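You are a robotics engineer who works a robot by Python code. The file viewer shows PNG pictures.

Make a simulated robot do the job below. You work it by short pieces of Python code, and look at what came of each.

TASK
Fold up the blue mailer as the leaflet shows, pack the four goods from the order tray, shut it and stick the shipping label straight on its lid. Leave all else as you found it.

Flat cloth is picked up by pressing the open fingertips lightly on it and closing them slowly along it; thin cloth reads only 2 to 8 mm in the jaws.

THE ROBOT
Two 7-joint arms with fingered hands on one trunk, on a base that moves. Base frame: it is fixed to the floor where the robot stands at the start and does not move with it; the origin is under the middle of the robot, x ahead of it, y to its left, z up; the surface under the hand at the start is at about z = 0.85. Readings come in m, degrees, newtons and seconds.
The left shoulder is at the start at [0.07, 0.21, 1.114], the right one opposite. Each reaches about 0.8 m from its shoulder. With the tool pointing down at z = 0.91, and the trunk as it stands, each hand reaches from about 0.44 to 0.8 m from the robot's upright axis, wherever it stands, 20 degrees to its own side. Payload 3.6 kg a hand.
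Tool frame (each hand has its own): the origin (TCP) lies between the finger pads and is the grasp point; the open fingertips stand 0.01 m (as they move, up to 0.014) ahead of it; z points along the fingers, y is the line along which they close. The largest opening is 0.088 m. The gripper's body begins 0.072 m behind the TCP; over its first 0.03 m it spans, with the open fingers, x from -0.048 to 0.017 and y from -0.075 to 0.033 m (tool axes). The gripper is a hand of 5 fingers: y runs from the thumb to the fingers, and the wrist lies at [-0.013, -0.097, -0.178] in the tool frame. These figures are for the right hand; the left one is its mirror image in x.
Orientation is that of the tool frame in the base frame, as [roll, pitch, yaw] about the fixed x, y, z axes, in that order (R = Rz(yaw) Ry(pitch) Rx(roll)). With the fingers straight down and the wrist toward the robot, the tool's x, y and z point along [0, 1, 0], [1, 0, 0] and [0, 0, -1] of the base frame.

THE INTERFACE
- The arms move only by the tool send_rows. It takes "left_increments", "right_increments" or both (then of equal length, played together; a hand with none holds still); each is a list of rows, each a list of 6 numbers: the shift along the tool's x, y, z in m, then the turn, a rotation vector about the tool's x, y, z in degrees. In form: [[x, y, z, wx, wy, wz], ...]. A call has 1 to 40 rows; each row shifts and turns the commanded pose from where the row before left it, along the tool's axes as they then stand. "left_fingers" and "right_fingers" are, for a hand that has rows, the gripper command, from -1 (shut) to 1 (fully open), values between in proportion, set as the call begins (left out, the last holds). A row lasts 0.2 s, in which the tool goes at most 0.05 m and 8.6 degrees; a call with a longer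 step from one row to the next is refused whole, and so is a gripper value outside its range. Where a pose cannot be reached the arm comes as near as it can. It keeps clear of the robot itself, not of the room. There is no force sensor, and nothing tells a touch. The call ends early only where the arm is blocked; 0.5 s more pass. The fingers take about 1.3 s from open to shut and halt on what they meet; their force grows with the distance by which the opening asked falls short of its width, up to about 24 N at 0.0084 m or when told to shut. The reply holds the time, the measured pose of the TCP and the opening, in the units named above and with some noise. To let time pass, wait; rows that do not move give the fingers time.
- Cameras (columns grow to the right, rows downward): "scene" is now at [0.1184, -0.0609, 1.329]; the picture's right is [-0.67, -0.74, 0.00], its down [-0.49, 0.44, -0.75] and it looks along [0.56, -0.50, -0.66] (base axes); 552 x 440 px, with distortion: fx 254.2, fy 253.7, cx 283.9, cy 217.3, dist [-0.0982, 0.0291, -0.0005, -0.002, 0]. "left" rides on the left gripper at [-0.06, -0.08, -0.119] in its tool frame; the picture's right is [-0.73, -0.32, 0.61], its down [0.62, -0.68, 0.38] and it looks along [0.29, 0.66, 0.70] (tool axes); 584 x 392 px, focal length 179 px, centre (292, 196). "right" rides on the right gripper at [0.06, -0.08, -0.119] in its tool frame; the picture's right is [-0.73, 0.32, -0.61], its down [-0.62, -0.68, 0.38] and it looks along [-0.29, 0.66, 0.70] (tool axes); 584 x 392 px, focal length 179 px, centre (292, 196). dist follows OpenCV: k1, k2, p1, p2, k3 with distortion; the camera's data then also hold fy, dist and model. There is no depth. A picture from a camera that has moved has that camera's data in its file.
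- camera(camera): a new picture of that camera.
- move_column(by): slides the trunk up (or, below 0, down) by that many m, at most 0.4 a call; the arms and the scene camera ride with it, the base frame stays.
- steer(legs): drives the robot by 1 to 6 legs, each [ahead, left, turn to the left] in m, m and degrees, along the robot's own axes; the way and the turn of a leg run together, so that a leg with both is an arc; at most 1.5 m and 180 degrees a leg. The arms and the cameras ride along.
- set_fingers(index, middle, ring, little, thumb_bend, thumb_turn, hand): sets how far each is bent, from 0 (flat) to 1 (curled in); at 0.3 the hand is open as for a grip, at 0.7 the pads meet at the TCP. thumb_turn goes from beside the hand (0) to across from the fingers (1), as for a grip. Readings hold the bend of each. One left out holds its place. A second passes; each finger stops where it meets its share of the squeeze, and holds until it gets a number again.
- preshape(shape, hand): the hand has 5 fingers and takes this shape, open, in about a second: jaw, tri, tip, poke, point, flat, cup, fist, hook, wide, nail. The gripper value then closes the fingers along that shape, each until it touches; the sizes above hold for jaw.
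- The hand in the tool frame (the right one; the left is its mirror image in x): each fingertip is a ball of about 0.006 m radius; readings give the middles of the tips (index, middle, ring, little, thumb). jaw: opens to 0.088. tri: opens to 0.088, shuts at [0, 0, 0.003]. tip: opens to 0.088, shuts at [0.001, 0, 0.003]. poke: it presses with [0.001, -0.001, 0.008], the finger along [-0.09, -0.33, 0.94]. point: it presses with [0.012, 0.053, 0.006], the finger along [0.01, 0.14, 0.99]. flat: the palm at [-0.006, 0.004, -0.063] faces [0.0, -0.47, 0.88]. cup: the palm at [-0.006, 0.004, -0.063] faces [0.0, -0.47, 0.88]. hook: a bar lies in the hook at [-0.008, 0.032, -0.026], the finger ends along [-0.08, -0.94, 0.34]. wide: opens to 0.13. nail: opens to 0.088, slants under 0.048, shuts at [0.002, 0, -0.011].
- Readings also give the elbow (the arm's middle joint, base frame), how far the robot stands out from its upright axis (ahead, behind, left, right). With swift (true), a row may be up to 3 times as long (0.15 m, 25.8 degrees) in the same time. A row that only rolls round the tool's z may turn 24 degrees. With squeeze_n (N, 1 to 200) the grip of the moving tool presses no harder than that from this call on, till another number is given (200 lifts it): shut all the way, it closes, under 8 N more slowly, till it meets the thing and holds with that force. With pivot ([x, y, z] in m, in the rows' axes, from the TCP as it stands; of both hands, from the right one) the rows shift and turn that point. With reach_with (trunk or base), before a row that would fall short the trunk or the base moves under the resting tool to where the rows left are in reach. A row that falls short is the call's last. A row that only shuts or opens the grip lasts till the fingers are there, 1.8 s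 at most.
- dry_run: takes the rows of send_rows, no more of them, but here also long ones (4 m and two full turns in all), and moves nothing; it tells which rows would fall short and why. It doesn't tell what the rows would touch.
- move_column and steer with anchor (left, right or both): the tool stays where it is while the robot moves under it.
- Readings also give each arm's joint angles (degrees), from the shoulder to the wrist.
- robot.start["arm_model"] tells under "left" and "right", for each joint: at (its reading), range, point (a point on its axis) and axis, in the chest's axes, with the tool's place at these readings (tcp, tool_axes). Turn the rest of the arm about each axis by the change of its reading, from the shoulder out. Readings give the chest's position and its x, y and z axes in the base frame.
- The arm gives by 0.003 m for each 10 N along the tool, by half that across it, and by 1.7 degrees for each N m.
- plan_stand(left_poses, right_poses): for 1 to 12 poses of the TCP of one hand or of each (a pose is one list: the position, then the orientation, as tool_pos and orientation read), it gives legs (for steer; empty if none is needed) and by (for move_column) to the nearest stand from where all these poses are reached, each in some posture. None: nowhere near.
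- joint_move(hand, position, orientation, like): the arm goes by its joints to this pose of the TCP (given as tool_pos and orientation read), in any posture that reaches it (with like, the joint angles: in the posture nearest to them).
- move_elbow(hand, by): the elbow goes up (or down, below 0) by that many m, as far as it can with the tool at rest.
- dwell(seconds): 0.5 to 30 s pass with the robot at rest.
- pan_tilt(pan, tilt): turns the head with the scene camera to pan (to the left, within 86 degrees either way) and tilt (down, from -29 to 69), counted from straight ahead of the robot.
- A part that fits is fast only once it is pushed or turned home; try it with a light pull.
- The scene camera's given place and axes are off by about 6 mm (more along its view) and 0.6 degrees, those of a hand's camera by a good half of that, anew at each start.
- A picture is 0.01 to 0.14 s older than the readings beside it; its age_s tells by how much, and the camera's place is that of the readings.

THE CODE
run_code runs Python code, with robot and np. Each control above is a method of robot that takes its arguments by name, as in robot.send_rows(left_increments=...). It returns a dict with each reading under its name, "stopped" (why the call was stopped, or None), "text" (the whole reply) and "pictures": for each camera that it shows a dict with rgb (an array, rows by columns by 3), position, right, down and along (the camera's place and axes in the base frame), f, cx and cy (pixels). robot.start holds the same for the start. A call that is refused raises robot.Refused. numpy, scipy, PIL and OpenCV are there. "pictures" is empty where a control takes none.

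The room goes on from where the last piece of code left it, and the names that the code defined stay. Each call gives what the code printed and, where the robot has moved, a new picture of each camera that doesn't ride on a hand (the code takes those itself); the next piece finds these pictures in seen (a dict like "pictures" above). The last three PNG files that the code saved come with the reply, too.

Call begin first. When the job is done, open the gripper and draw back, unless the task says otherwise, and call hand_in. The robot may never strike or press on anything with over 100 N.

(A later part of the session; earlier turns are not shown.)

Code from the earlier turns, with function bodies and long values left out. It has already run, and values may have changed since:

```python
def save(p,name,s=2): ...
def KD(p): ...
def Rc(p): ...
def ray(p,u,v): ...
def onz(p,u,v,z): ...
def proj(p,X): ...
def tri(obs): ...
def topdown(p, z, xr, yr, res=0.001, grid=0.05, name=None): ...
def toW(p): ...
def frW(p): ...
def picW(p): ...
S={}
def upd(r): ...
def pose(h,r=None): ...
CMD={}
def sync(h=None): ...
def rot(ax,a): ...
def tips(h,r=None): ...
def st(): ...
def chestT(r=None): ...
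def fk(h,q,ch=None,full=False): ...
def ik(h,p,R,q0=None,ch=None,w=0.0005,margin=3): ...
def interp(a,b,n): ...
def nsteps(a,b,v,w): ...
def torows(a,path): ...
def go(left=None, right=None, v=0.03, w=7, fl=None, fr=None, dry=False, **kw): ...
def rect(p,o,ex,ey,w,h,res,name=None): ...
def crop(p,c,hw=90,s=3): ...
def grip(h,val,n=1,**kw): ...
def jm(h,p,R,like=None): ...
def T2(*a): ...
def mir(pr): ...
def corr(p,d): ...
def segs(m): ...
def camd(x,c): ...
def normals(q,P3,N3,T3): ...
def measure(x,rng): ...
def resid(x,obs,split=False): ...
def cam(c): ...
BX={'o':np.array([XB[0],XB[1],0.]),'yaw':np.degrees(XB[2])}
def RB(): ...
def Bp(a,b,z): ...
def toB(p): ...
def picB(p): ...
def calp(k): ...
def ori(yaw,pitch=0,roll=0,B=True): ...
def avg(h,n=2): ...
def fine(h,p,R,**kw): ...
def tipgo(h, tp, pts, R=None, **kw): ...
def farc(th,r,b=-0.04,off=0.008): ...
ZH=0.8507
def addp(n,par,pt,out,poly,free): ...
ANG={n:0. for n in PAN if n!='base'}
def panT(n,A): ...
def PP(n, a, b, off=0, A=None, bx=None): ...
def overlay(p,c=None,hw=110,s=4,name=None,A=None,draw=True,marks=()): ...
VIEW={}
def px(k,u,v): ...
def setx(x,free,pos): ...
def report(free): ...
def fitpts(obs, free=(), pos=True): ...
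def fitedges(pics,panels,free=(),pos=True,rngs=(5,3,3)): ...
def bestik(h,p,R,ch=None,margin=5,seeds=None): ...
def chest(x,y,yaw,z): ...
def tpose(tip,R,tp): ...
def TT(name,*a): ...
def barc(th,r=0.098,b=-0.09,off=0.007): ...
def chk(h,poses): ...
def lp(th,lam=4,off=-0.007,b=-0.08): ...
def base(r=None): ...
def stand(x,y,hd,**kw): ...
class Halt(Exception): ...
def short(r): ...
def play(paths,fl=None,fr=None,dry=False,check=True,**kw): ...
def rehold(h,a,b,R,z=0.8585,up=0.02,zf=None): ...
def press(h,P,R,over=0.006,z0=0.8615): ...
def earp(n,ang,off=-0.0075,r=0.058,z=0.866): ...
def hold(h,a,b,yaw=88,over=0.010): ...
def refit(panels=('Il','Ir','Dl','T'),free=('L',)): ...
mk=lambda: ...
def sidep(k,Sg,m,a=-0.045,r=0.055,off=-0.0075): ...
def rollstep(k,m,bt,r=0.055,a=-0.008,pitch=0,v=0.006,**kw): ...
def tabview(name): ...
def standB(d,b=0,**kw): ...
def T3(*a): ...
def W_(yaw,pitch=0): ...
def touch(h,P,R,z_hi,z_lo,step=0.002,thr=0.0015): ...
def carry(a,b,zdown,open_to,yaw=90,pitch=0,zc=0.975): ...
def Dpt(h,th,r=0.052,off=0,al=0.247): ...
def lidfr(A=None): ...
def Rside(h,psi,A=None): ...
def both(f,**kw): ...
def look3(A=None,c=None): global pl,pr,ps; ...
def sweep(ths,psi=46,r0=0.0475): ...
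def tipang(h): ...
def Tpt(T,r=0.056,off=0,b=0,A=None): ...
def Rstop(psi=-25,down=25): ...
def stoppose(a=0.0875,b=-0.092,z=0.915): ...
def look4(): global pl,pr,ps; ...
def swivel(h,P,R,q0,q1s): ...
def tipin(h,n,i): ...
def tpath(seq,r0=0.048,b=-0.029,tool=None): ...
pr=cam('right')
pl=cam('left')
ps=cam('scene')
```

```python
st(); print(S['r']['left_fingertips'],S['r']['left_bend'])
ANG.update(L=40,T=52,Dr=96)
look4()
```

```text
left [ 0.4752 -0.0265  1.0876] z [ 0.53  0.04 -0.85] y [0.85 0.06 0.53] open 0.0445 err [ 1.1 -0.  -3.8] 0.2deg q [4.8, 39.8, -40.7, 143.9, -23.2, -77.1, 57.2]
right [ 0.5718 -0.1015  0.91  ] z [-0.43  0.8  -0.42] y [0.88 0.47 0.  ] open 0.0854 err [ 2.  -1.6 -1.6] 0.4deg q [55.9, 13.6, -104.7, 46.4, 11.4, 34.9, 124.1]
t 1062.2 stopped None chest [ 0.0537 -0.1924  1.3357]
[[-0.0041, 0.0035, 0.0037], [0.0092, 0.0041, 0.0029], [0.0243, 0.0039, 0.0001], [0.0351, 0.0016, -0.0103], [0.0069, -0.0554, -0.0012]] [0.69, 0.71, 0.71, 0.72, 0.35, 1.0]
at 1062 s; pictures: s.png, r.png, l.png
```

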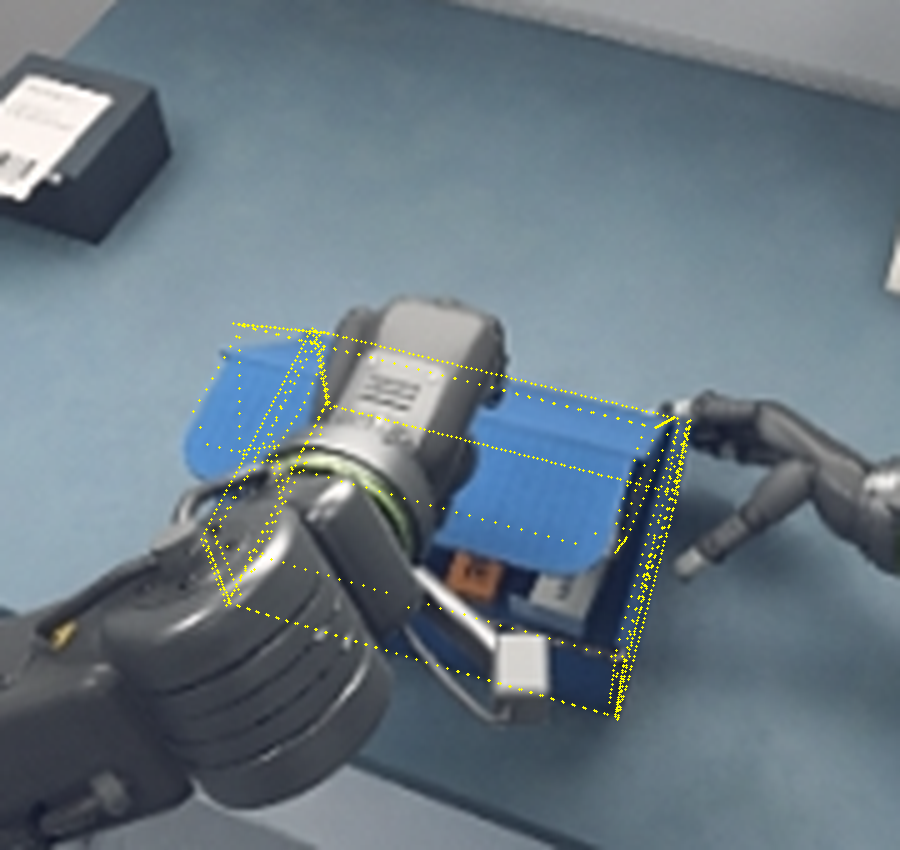

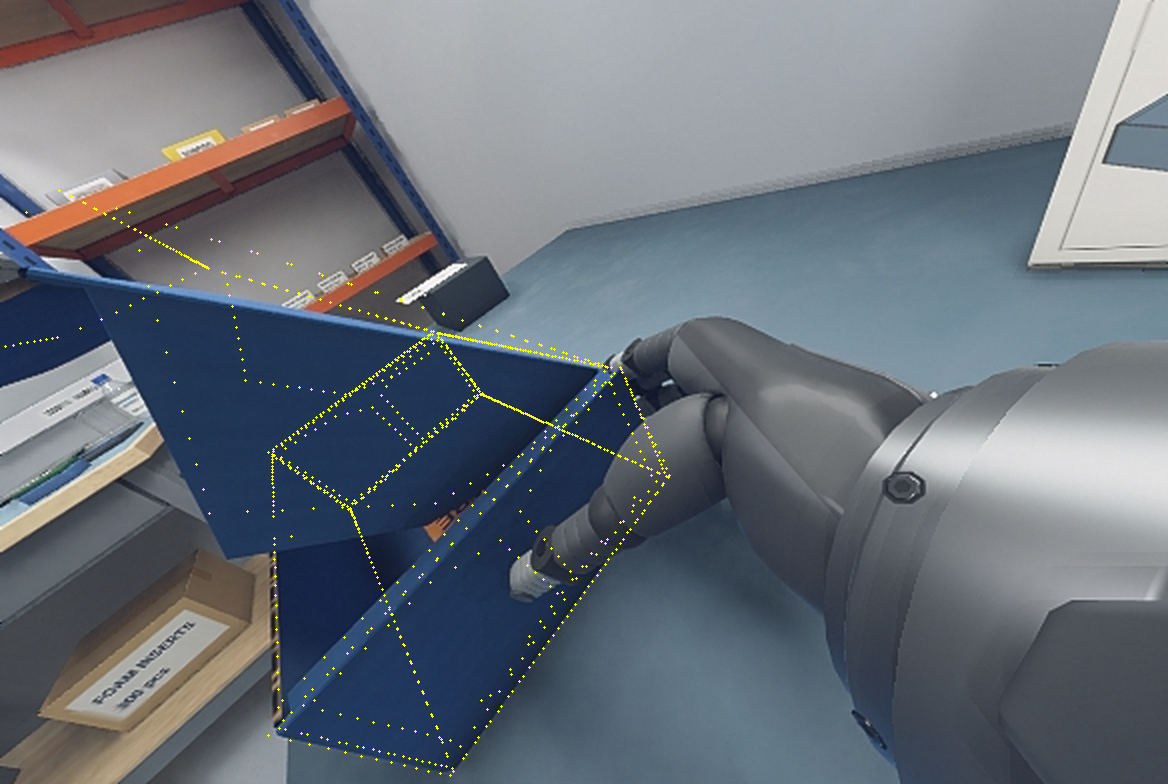

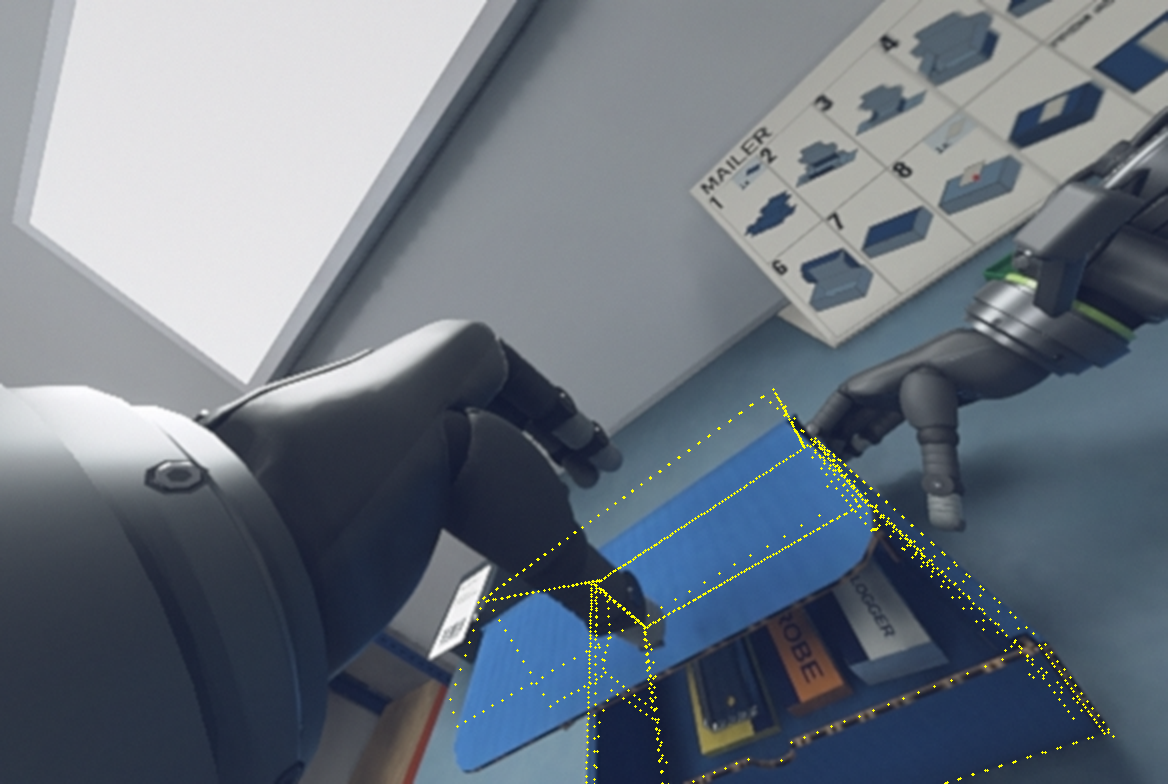

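```python
ANG.update(L=46,T=52)
fitpts([('r',24,270,'L',0.302,-0.11),('l',793,416,'L',0.302,-0.11),('s',219,351,'L',0.302,0.11),('s',641,452,'L',0.302,-0.11),('l',462,769,'T',0.369,0.1005),('l',868,556,'T',0.369,-0.1005),('s',190,466,'T',0.369,0.1005),('s',600,565,'T',0.369,-0.1005),
  ('r',281,735,'Sr',-0.078,-0.199),('r',450,769,'base',-0.078,-0.1205),('r',622,366,'Sr',0.078,-0.199),('s',617,715,'base',-0.078,-0.1205),('l',1113,738,'base',-0.078,-0.1205),('r',228,558,'Dr',0.273,-0.177),('l',1036,648,'F',-0.1535,-0.1185),('r',277,728,'F',-0.1535,-0.1185),('l',689,781,'F',-0.1535,0.04)][:-1],free=('L','T','Dr','F'))
print(np.round([toB(t) for t in tips('right')],4))
for nm,X in (('lid hinge',PP('L',0.153,0)),('crease',PP('L',0.302,0)),('tuck tip',PP('T',0.373,0)),('front top',PP('F',-0.1535,0.05))): print(nm,np.round(toB(X),4))
look4()
```

```text
box [0.5228 0.0149] 3.47 {'L': 45.3, 'T': 50.9, 'Dr': 92.9, 'F': 90.1}
[ 9.5 -0.1 -0.2 -0.8  1.2 -0.9  0.7  1.1 -1.7 -2.8  8.3 -4.3 -1.4 -0.9 -2.7  2.6 -9.5 -0.6 -2.5  3.2 -2.7  1.7 -0.8  1.3  0.1  2.5  0.4  0.1 -0.2
  1.4 -1.1 -2. ]
[[ 0.0851 -0.0949  0.914 ]
 [ 0.0862 -0.0993  0.9004]
 [ 0.093  -0.1073  0.8889]
 [ 0.098  -0.1272  0.8835]
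 [-0.0043 -0.1388  0.9094]]
lid hinge [0.0792 0.     0.9272]
crease [-0.023   0.      1.0356]
tuck tip [-0.0938 -0.      1.0304]
front top [-0.0763  0.05    0.9277]
at 1062 s; pictures: s.png, r.png, l.png
```

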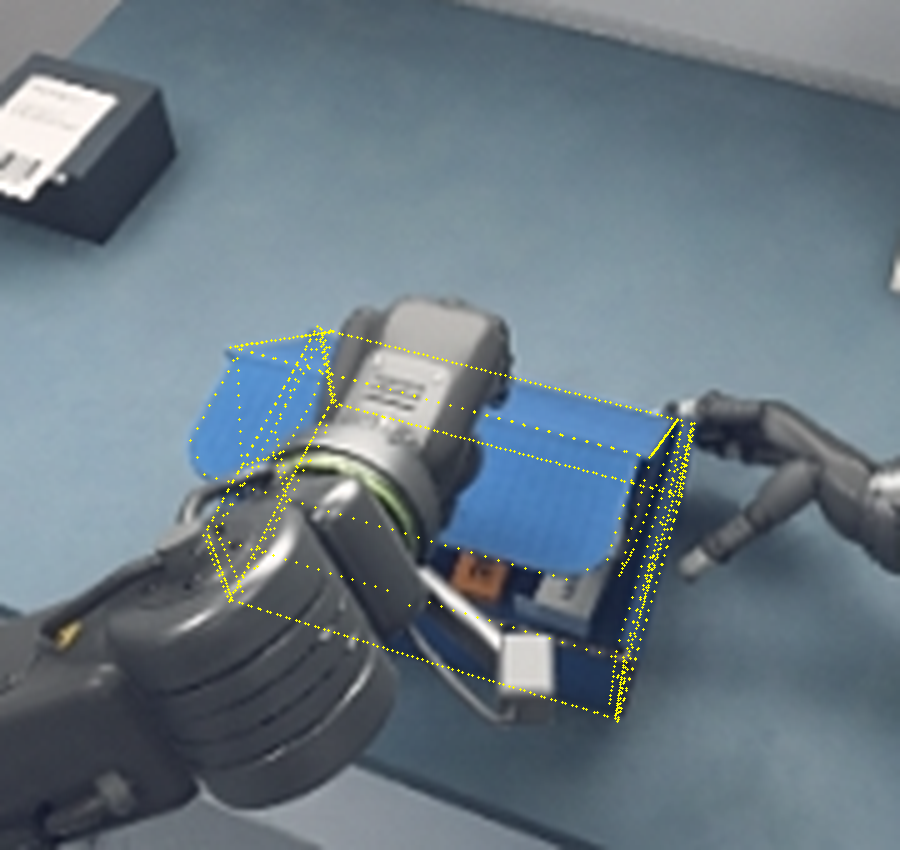

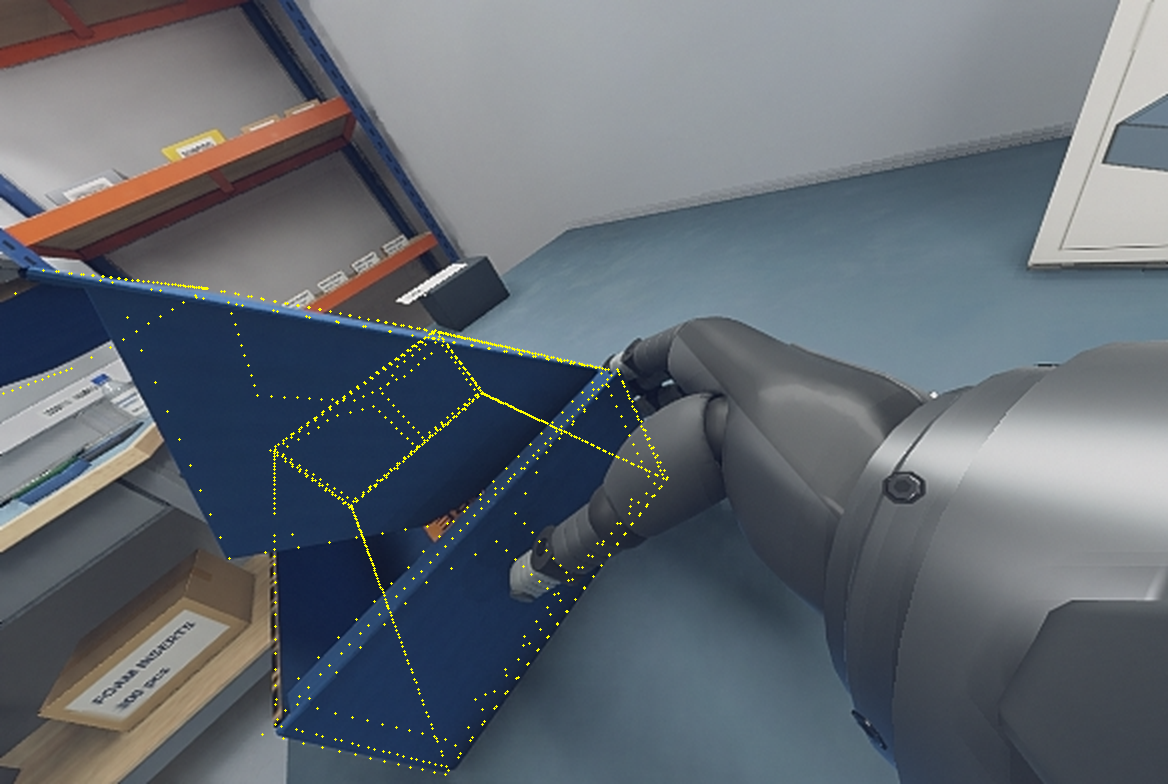

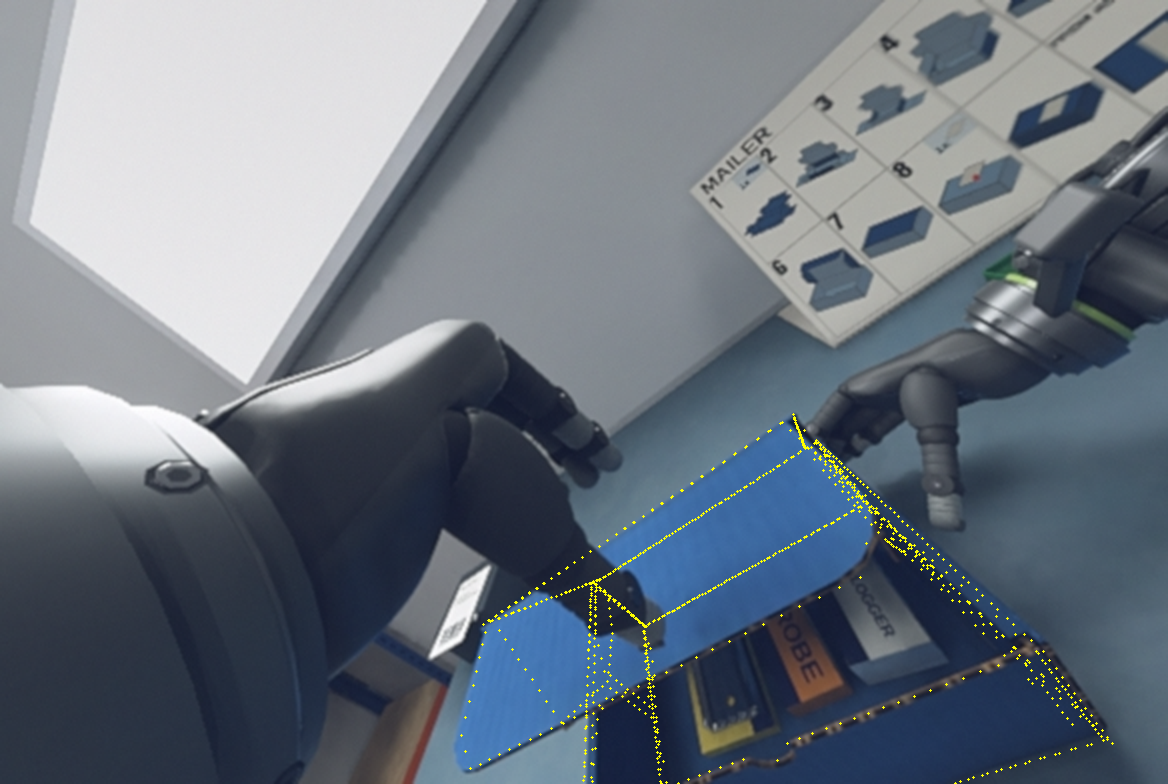

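```python
go(left=(CMD['left'][0]+RB()@[0.015,0,0.0],ori(0,30)),v=0.008,w=3,fl=0.046/0.044-1,squeeze_n=200); upd(robot.dwell(seconds=0.5))
ft=np.array(S['r']['left_fingertips']); print(ft); th=ft[4]
bt=-0.04
def vpose(L,T,p_,r=0.042,off=-0.0068):
    R=ori(0,p_); return (Tpt(T,r,off,bt,{'L':L})-R@th,R)
def gapof(P,R,L):
    AA=dict(ANG); AA['L']=L; Rl,t=panT('L',AA)
    q=[Rl.T@(RB().T@(P+R@ft[i]-BX['o']-[0,0,ZH])-t) for i in (0,1,2)]
    return round(0.302-q[0][0],4), round(min(-x[2] for x in q)-0.0068,4)
seq=[(45.3,51,12),(46,60,14),(47.5,70,17),(49,80,20),(51,89,23),(54,97,26),(57,102,28),(60,105,29),(64,105,33),(68,104,36),(71,102.5,38)]
for L,T,p_ in seq:
    P,R=vpose(L,T,p_); print(L,T,p_,np.round(toB(P),4),gapof(P,R,L),'tip',np.round(toB(PP('T',0.373,0,0,{'L':L,'T':T})),4))
chk('left',[vpose(45.3,51,12,off=-0.02)]+[vpose(*x) for x in seq[::2]])
```

```text
[[-0.0049  0.0294  0.0034]
 [ 0.0087  0.0292  0.0034]
 [ 0.0226  0.0293  0.0001]
 [ 0.0352  0.0303 -0.0098]
 [-0.0003 -0.0298  0.0027]]
45.3 51 12 [-0.0368 -0.0397  1.0481] (np.float64(-0.0004), np.float64(0.0149)) tip [-0.0938  0.      1.0303]
46 60 14 [-0.0385 -0.0397  1.0406] (np.float64(0.0033), np.float64(0.011)) tip [-0.0932  0.      1.0172]
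47.5 70 17 [-0.0402 -0.0397  1.0309] (np.float64(0.0081), np.float64(0.0076)) tip [-0.0912 -0.      1.001 ]
49 80 20 [-0.0404 -0.0397  1.0217] (np.float64(0.0135), np.float64(0.0053)) tip [-0.0865 -0.      0.986 ]
51 89 23 [-0.0401 -0.0397  1.0124] (np.float64(0.019), np.float64(0.004)) tip [-0.0808 -0.      0.9721]
54 97 26 [-0.0401 -0.0397  1.0019] (np.float64(0.0249), np.float64(0.0034)) tip [-0.0748 -0.      0.958 ]
57 102 28 [-0.0405 -0.0397  0.993 ] (np.float64(0.0296), np.float64(0.003)) tip [-0.0706 -0.      0.9473]
60 105 29 [-0.0412 -0.0397  0.9847] (np.float64(0.0336), np.float64(0.0021)) tip [-0.0679 -0.      0.9382]
64 105 33 [-0.0449 -0.0397  0.9762] (np.float64(0.0336), np.float64(0.0021)) tip [-0.0684  0.      0.9279]
68 104 36 [-0.0484 -0.0397  0.9673] (np.float64(0.0338), np.float64(0.0015)) tip [-0.0693 -0.      0.9178]
71 102.5 38 [-0.051  -0.0397  0.9605] (np.float64(0.0335), np.float64(0.0009)) tip [-0.0704 -0.      0.9103]
  ik [ -6. -21.  -4. 137. -16. -79. -12.] 0.8 1.8
  ik [ -6. -21.  -3. 135. -15. -79. -12.] 0.0 0.0
  ik [-12. -12.  -7. 134. -13. -69.  -3.] 0.0 0.0
  ik [-17.  -6. -10. 132. -13. -56.   4.] 0.0 0.0
  ik [-20.  -2. -11. 128. -17. -45.  11.] 0.0 0.0
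  ik [-24.  -1. -11. 125. -22. -33.  18.] 0.0 0.0
  ik [-27.  -2. -10. 120. -29. -20.  23.] 0.0 0.0
at 1064 s; pictures: scene
```

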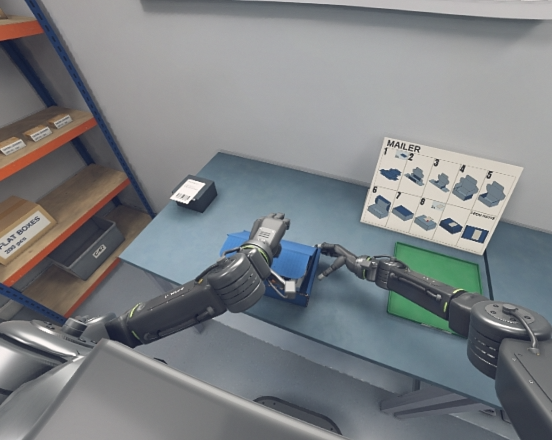

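```python
go(left=vpose(45.3,51,29,off=-0.016),v=0.008,w=3); CMD['left']=avg('left',1); st()
seq=[(45.3,51,29),(46,60,29),(47.5,70,29),(49,80,29),(51,89,29),(54,97,29),(58,103,29)]
go(left=[vpose(*x) for x in seq],v=0.005,w=3); st()
ANG.update(L=58,T=103); print([tipin('left','T',4)])
look4()
```

```text
left [ 0.4838 -0.0277  1.061 ] z [ 0.48  0.03 -0.88] y [0.87 0.06 0.48] open 0.0455 err [0. 0. 0.] 0.0deg q [0.2, 34.2, -35.3, 139.4, -21.2, -72.2, 51.2]
right [ 0.5717 -0.1016  0.9101] z [-0.43  0.8  -0.42] y [0.88 0.47 0.  ] open 0.0854 err [ 1.9 -1.7 -1.5] 0.4deg q [55.9, 13.6, -104.7, 46.4, 11.4, 34.9, 124.1]
t 1065.4 stopped None chest [ 0.0536 -0.1925  1.3356]
left [ 0.4834 -0.0258  0.992 ] z [ 0.48  0.03 -0.88] y [0.88 0.05 0.48] open 0.0462 err [-0.9  1.4  1.5] 0.4deg q [-6.0, 33.3, -36.1, 128.9, -29.6, -59.8, 58.1]
right [ 0.5723 -0.102   0.9106] z [-0.43  0.8  -0.42] y [0.88 0.47 0.  ] open 0.0871 err [ 2.5 -2.1 -1. ] 0.4deg q [55.9, 13.5, -104.7, 46.1, 11.4, 35.0, 124.2]
t 1069.6 stopped None chest [ 0.054  -0.1948  1.3357]
[array([ 0.3442, -0.0374, -0.0089])]
at 1070 s; pictures: scene, s.png, r.png, l.png
```

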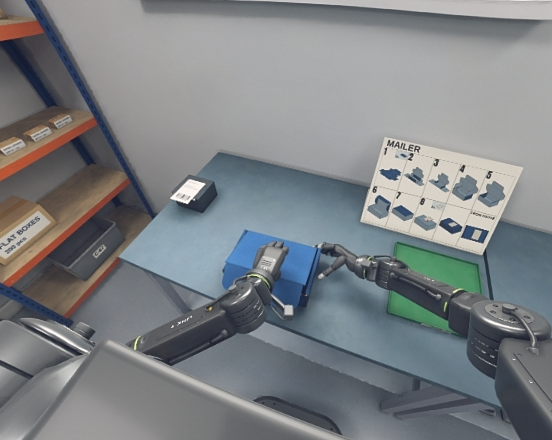

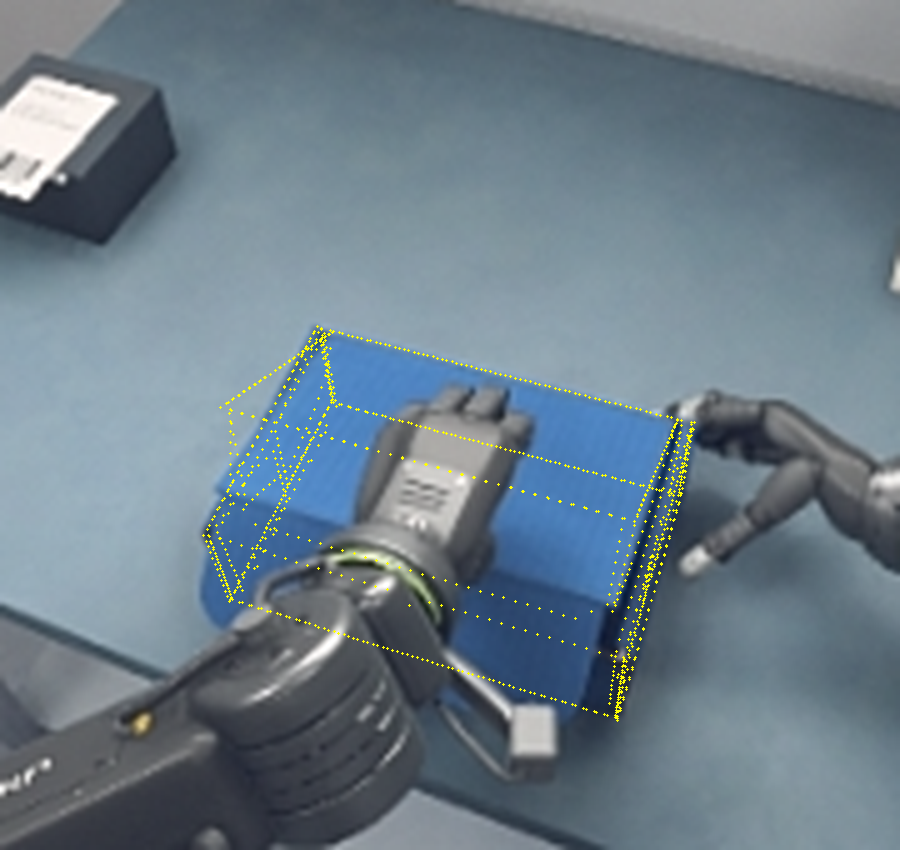

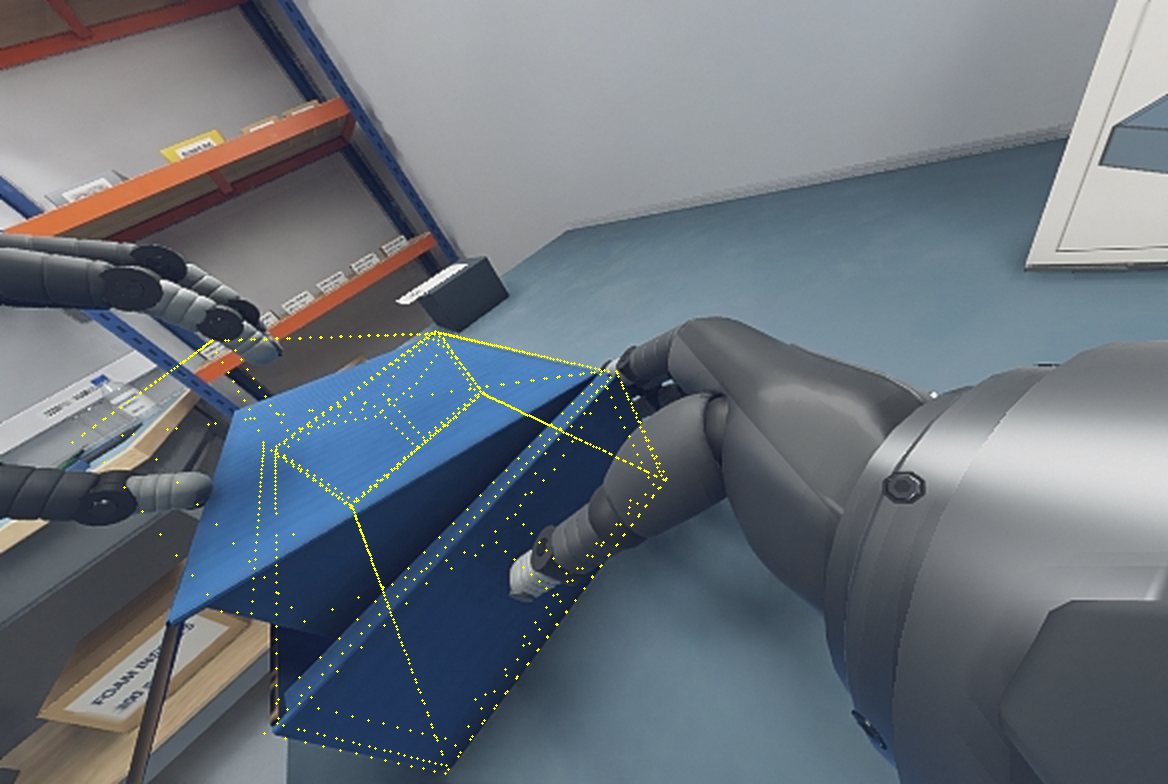

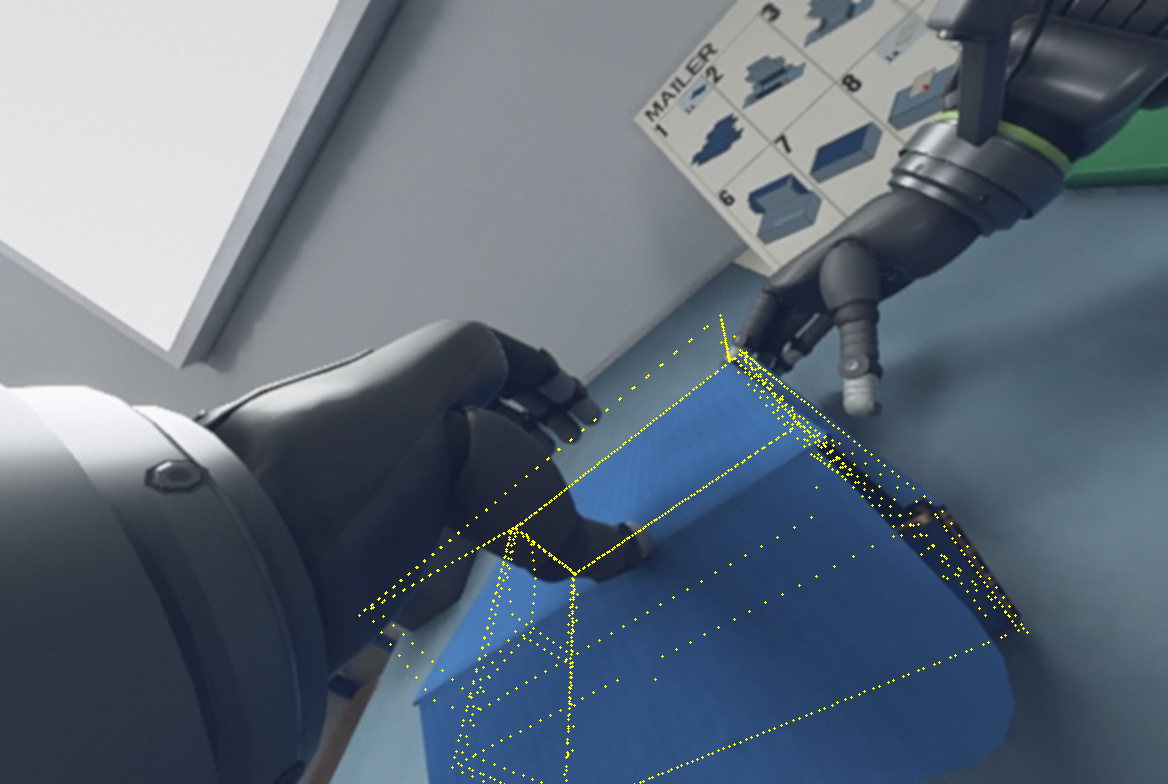

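```python
def onb(k,u,v,b):
    p_,uu,vv=px(k,u,v); X0=onz(p_,uu,vv,0.5); C=p_['position']; d=toB(X0)-toB(C); return toB(C)+d*(b-toB(C)[1])/d[1]
def rayB(k,u,v,b):
    p_,uu,vv=px(k,u,v); d=np.array(p_['along'])+(uu-p_['cx'])/p_['f']*np.array(p_['right'])+(vv-p_['cy'])/p_['f']*np.array(p_['down'])
    C=toB(p_['position']); d=RB().T@d; return C+d*(b-C[1])/d[1]
P,R=pose('left'); Rb=RB().T@R
for nm,u,v,b in (('th tip',192,490,-0.0374),('th front',211,490,-0.0374),('th IP',105,503,-0.043),('th IP low',105,523,-0.0374),('th link top',0,463,-0.0374),('th link low',0,519,-0.0374),('ix tip',262,350,-0.042),('ix DIP',222,322,-0.046),('ix PIP',132,288,-0.046)):
    X=rayB('r',u,v,b); print(nm,np.round(X,4),np.round(Rb.T@(X-toB(P)),4))
ANG.update(L=77,T=52)
fitpts([('r',168,622,'L',0.302,-0.11),('r',236,410,'L',0.302,0.11),('l',414,704,'L',0.302,0.11),('s',612,606,'L',0.302,-0.11),('s',216,488,'L',0.302,0.11),('l',1013,712,'T',0.369,-0.1005),('s',207,612,'T',0.369,0.1005)],free=('L','T'),pos=False)
print(tipin('left','T',4))
go(left=[(CMD['left'][0]+RB()@[-0.004,0,0.03],None),(CMD['left'][0]+RB()@[-0.004,0,0.062],None)],v=0.008); upd(robot.dwell(seconds=1)); st()
ANG.update(L=51)
look4()
```

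```text
th tip [-0.0679 -0.0374  0.9736] [ 0.0009 -0.0317  0.0036]
th front [-0.0648 -0.0374  0.9695] [ 0.0008 -0.031   0.0087]
th IP [-0.0813 -0.043   0.9876] [-0.0047 -0.0368 -0.0151]
th IP low [-0.0891 -0.0374  0.9815] [ 0.0009 -0.0466 -0.0134]
th link top [-0.0863 -0.0374  1.0123] [ 0.001  -0.0293 -0.0392]
th link low [-0.0995 -0.0374  0.9996] [ 0.001  -0.047  -0.0342]
ix tip [-0.015  -0.042   1.0018] [-0.0038  0.0283  0.0042]
ix DIP [-0.0163 -0.046   1.0161] [-0.0078  0.0339 -0.0089]
ix PIP [-0.0257 -0.046   1.0356] [-0.0077  0.035  -0.0306]
box [0.5228 0.0149] 3.47 {'L': 76.5, 'T': 51.8}
[ 8.1 -5.3  3.2 -1.4 -0.7 -3.6  1.2 -1.4  0.5 -0.9  5.5 -5.8 -0.8 -0.3]
[ 0.3005 -0.0374 -0.0079]
left [ 0.4808 -0.0256  1.053 ] z [ 0.48  0.02 -0.87] y [0.87 0.05 0.48] open 0.0453 err [0.5 1.9 0.5] 0.5deg q [-2.0, 34.8, -34.8, 138.7, -22.1, -69.4, 52.3]
right [ 0.5716 -0.1015  0.9101] z [-0.43  0.8  -0.42] y [0.88 0.47 0.  ] open 0.0863 err [ 1.8 -1.6 -1.5] 0.4deg q [55.8, 13.5, -104.7, 46.2, 11.4, 35.0, 124.1]
t 1072.8 stopped None chest [ 0.0549 -0.1935  1.336 ]
at 1073 s; pictures: scene, s.png, r.png, l.png
```

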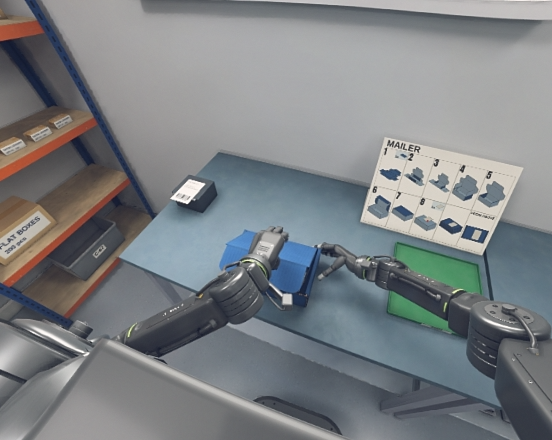

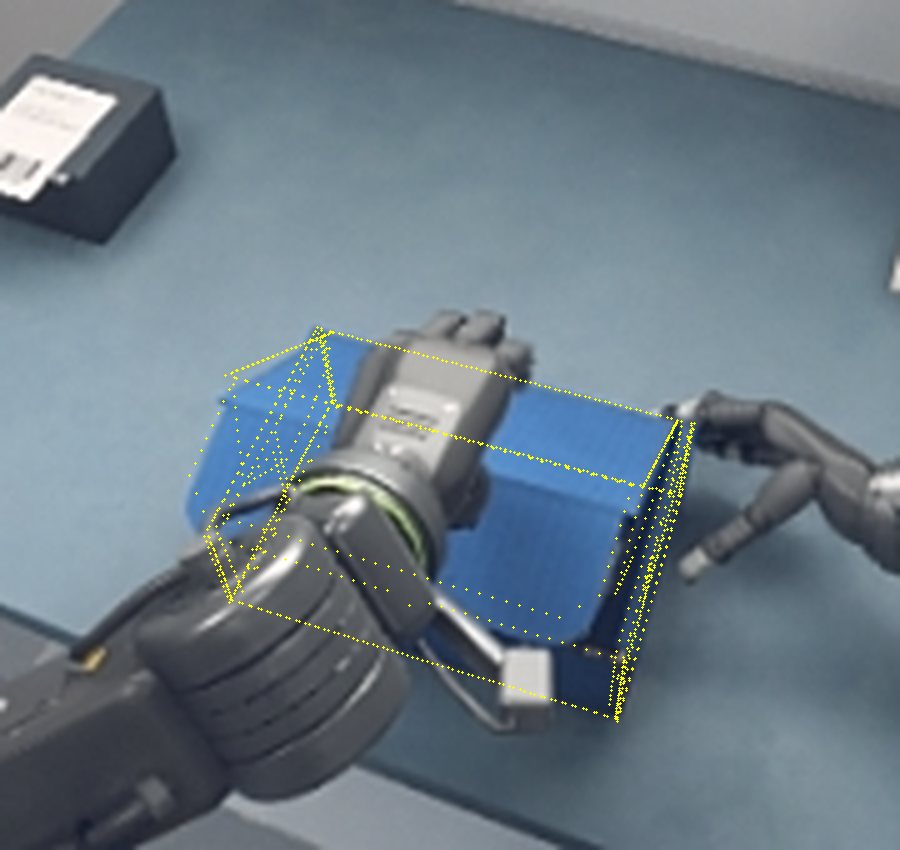

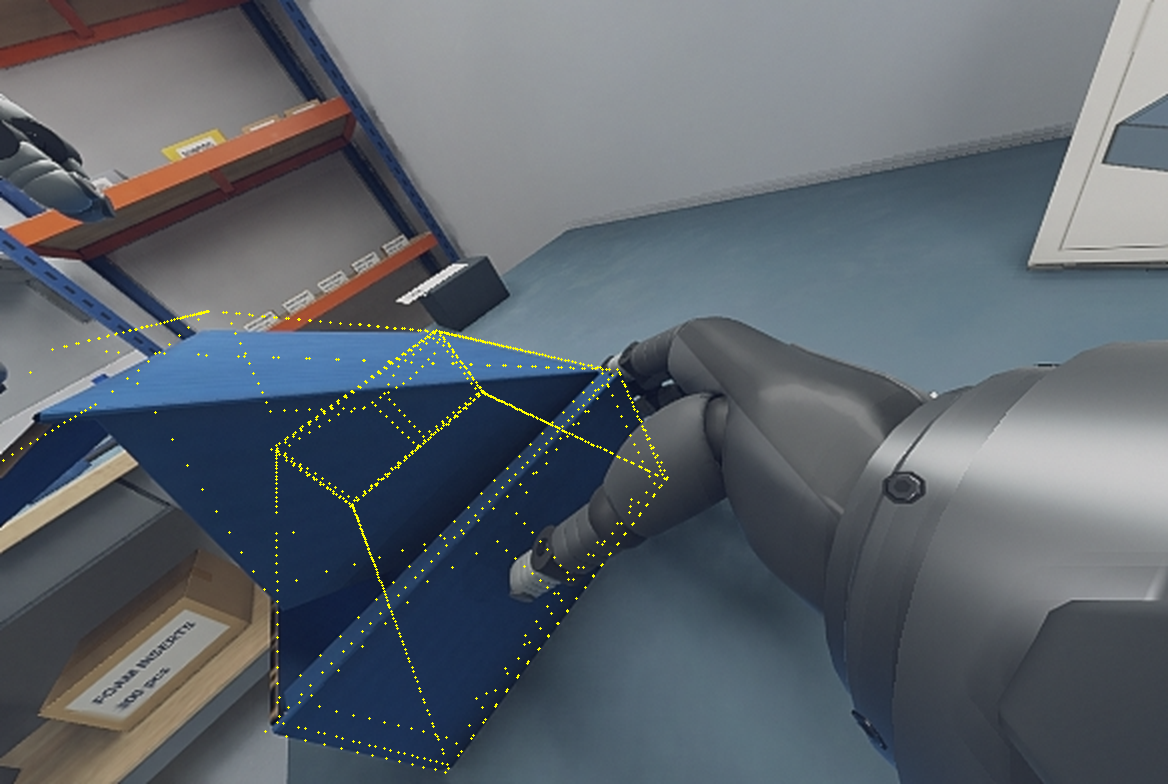

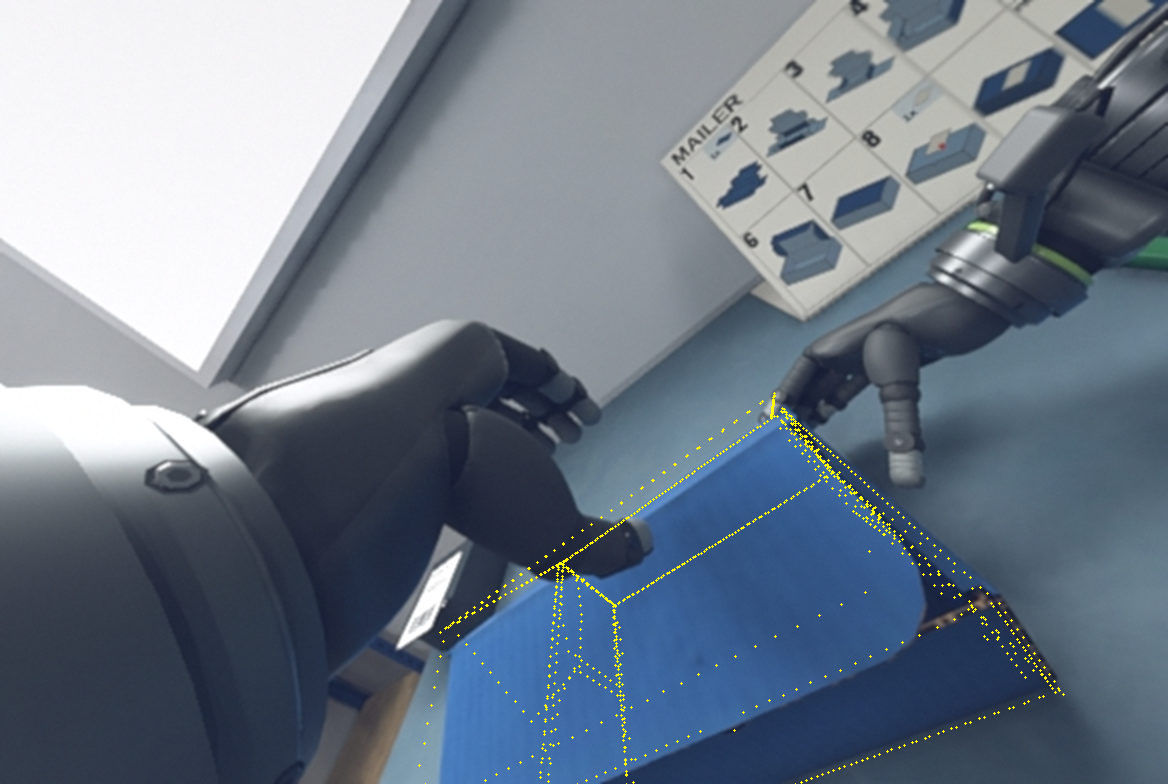

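```python
ANG.update(L=55.5,T=51.5)
fitpts([('r',36,417,'L',0.302,-0.11),('r',196,332,'L',0.302,0.11),('s',632,515,'L',0.302,-0.11),('s',218,399,'L',0.302,0.11),('l',918,640,'T',0.369,-0.1005),('s',190,517,'T',0.369,0.1005)],free=('L','T'),pos=False)
def vgap(L,T,r,gap,pmin=29):
    for p_ in np.arange(pmin,75,0.5):
        P,R=vpose(L,T,p_,r)
        if gapof(P,R,L)[1]>=gap: return p_
    return p_
r0=0.048
seqA=[(ANG['L'],ANG['T']),(62,54),(69,58),(74,63),(74,69),(72,76)]
WA=[]
for L,T in seqA:
    p_=vgap(L,T,r0,0.007,33); WA.append(vpose(L,T,p_,r0)); print(L,T,p_,np.round(toB(WA[-1][0]),4))
go(left=vpose(ANG['L'],ANG['T'],33,r0,off=-0.015),v=0.008,w=3); CMD['left']=avg('left',1)
go(left=WA,v=0.005,w=3); st()
ANG.update(L=72,T=76); print(tipin('left','T',4))
look4()
```

```text
box [0.5228 0.0149] 3.47 {'L': 55.9, 'T': 68.1}
[ 14.3  -2.2   7.4  -0.8   0.9  -0.6   0.7  -0.2  10.8 -12.4   2.2   2.6]
55.880437065732366 68.13128500824556 35.5 [-0.0628 -0.0397  1.0148]
62 54 33.0 [-0.073  -0.0397  1.0068]
69 58 37.5 [-0.0792 -0.0397  0.9837]
74 63 48.0 [-0.0834 -0.0397  0.968 ]
74 69 55.0 [-0.0831 -0.0397  0.9661]
72 76 65.0 [-0.0832 -0.0397  0.9703]
left [ 0.4384 -0.0294  0.9693] z [ 0.9   0.06 -0.43] y [0.43 0.03 0.9 ] open 0.0464 err [-3.8  0.4 -1. ] 0.6deg q [-18.0, 30.7, -42.3, 107.4, -108.5, -55.2, 120.0]
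right [ 0.572  -0.1018  0.9104] z [-0.43  0.8  -0.42] y [0.88 0.47 0.  ] open 0.088 err [ 2.2 -1.9 -1.2] 0.4deg q [55.9, 13.4, -104.7, 46.0, 11.4, 35.1, 124.2]
t 1079.6 stopped None chest [ 0.0535 -0.1943  1.3353]
[ 0.3532 -0.0384 -0.0095]
at 1080 s; pictures: scene, s.png, r.png, l.png
```

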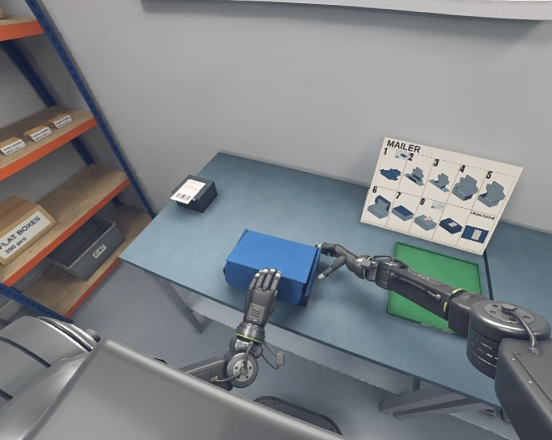

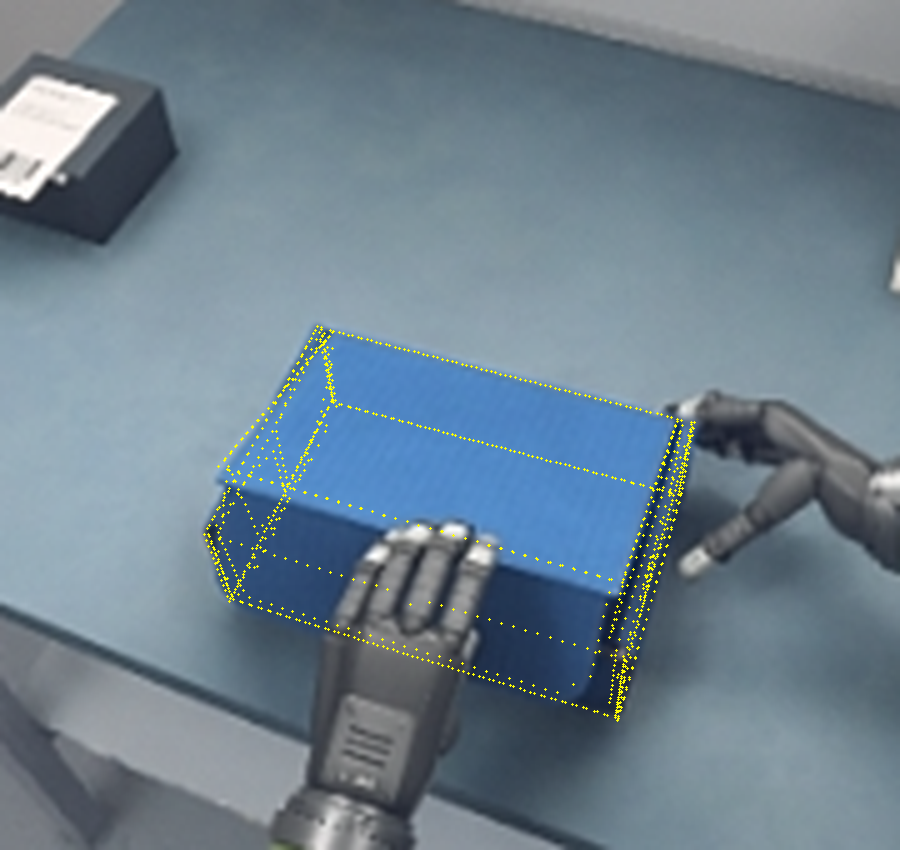

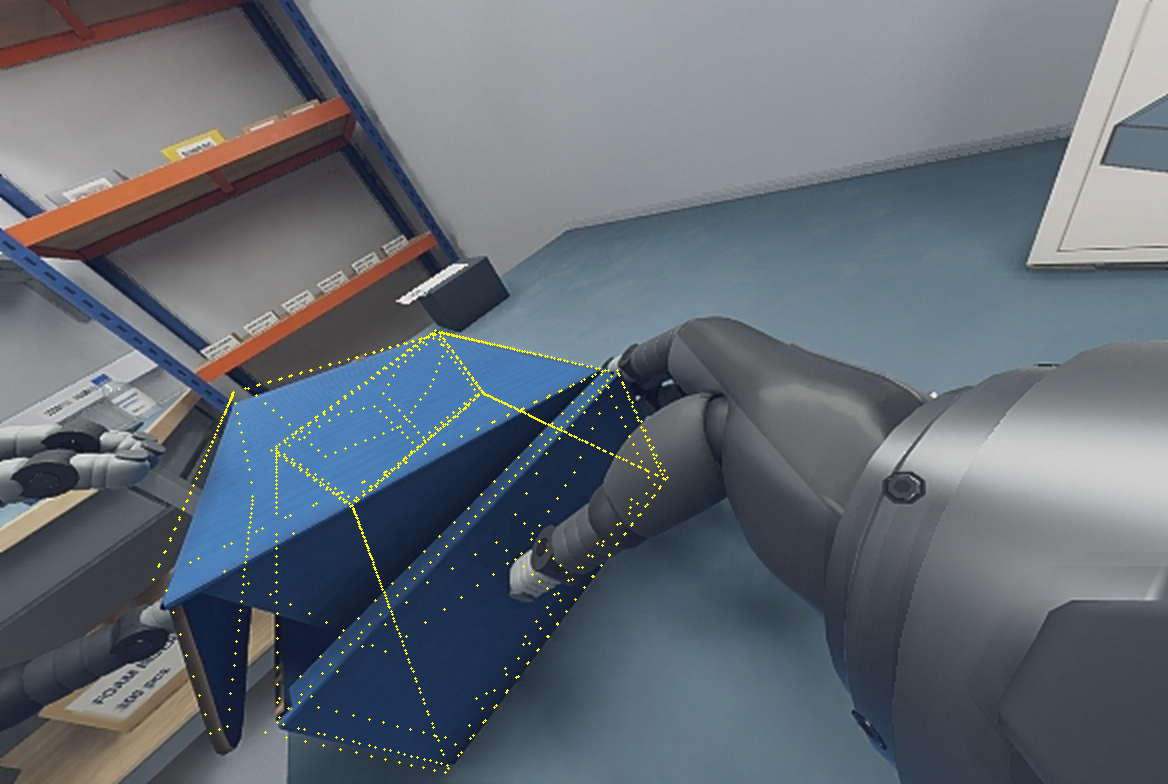

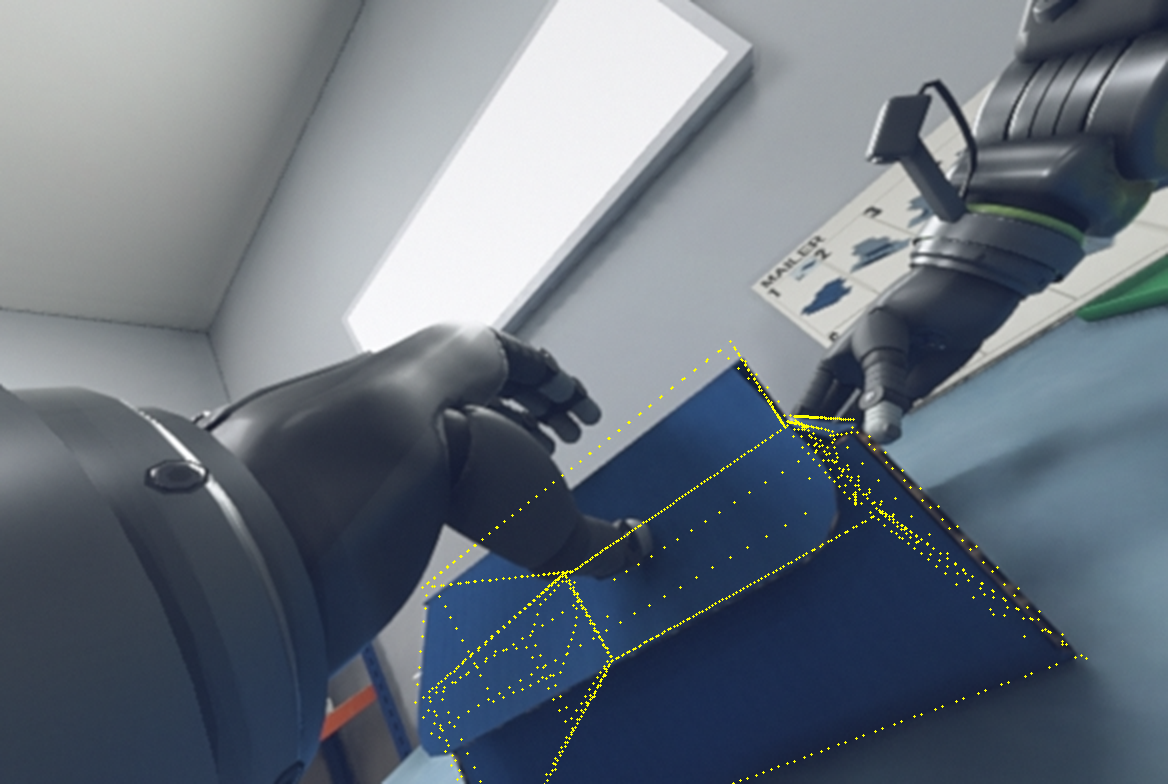

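```python
ANG.update(L=75,T=70)
fitpts([('r',163,607,'L',0.302,-0.11),('r',233,404,'L',0.302,0.11),('s',616,592,'L',0.302,-0.11),('s',216,481,'L',0.302,0.11),('l',740,361,'L',0.302,-0.11),('l',425,602,'L',0.302,0.11),('l',831,539,'T',0.369,-0.1005),('l',426,751,'T',0.369,0.1005),('r',225,753,'T',0.372,-0.096)],free=('L','T'),pos=False)
x=tipin('left','T',4); print(x)
r0=x[0]-0.302
corr=CMD['left'][0]-pose('left')[0]; print(corr)
seqB=[(73,76,62),(70,82,58),(66,88,52),(63,93,47),(61,98,43)]
for L,T,p_ in seqB:
    P,R=vpose(L,T,p_,r0); print(L,T,p_,gapof(P,R,L),np.round(toB(PP('T',0.373,0,0,{'L':L,'T':T})),4))
go(left=[vpose(L,T,p_,r0) for L,T,p_ in seqB],v=0.004,w=3); st()
ANG.update(L=61,T=98); print(tipin('left','T',4))
look4()
```

```text
box [0.5228 0.0149] 3.47 {'L': 75.2, 'T': 71.9}
[  6.4  -2.5   3.5  -0.8   0.7   0.5   0.5  -0.5   1.5  -3.3  -0.5  -0.2  10.  -16.1  -3.9   1.3   4.9   1.5]
[ 0.3453 -0.0384 -0.0111]
[ 0.0038 -0.0004  0.001 ]
73 76 62 (np.float64(-0.0071), np.float64(0.011)) [-0.1004 -0.      0.9161]
70 82 58 (np.float64(-0.0018), np.float64(0.0092)) [-0.0945 -0.      0.9215]
66 88 52 (np.float64(0.0047), np.float64(0.0077)) [-0.0881  0.      0.9298]
63 93 47 (np.float64(0.0105), np.float64(0.0067)) [-0.0823  0.      0.9356]
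61 98 43 (np.float64(0.0163), np.float64(0.0059)) [-0.0763 -0.      0.9385]
left [ 0.4699 -0.0266  0.9882] z [ 0.67  0.04 -0.74] y [0.74 0.05 0.67] open 0.0464 err [-3.7  1.2 -0.8] 0.6deg q [-16.2, 30.3, -34.2, 124.5, -58.0, -45.6, 75.1]
right [ 0.5734 -0.1024  0.9106] z [-0.42  0.8  -0.42] y [0.88 0.47 0.  ] open 0.0877 err [ 3.6 -2.4 -1. ] 0.5deg q [55.9, 13.4, -104.7, 46.0, 11.4, 35.1, 124.3]
t 1082.9 stopped None chest [ 0.0536 -0.1942  1.3353]
[ 0.3479 -0.0384 -0.0097]
Traceback (most recent call last):
  File "code145", line 11, in <module>
    look4()
    ~~~~~^^
  File "code128", line 10, in look4
    ps=cam('scene'); overlay(ps,Bp(0.0,0,0.98),(90,85),5,'s.png');
  File "code18", line 4, in cam
    return corr(picW(robot.camera(camera=c)['pictures'][c]),CD[c])
TypeError: 'numpy.ndarray' object is not callable
at 1083 s; pictures: scene
```

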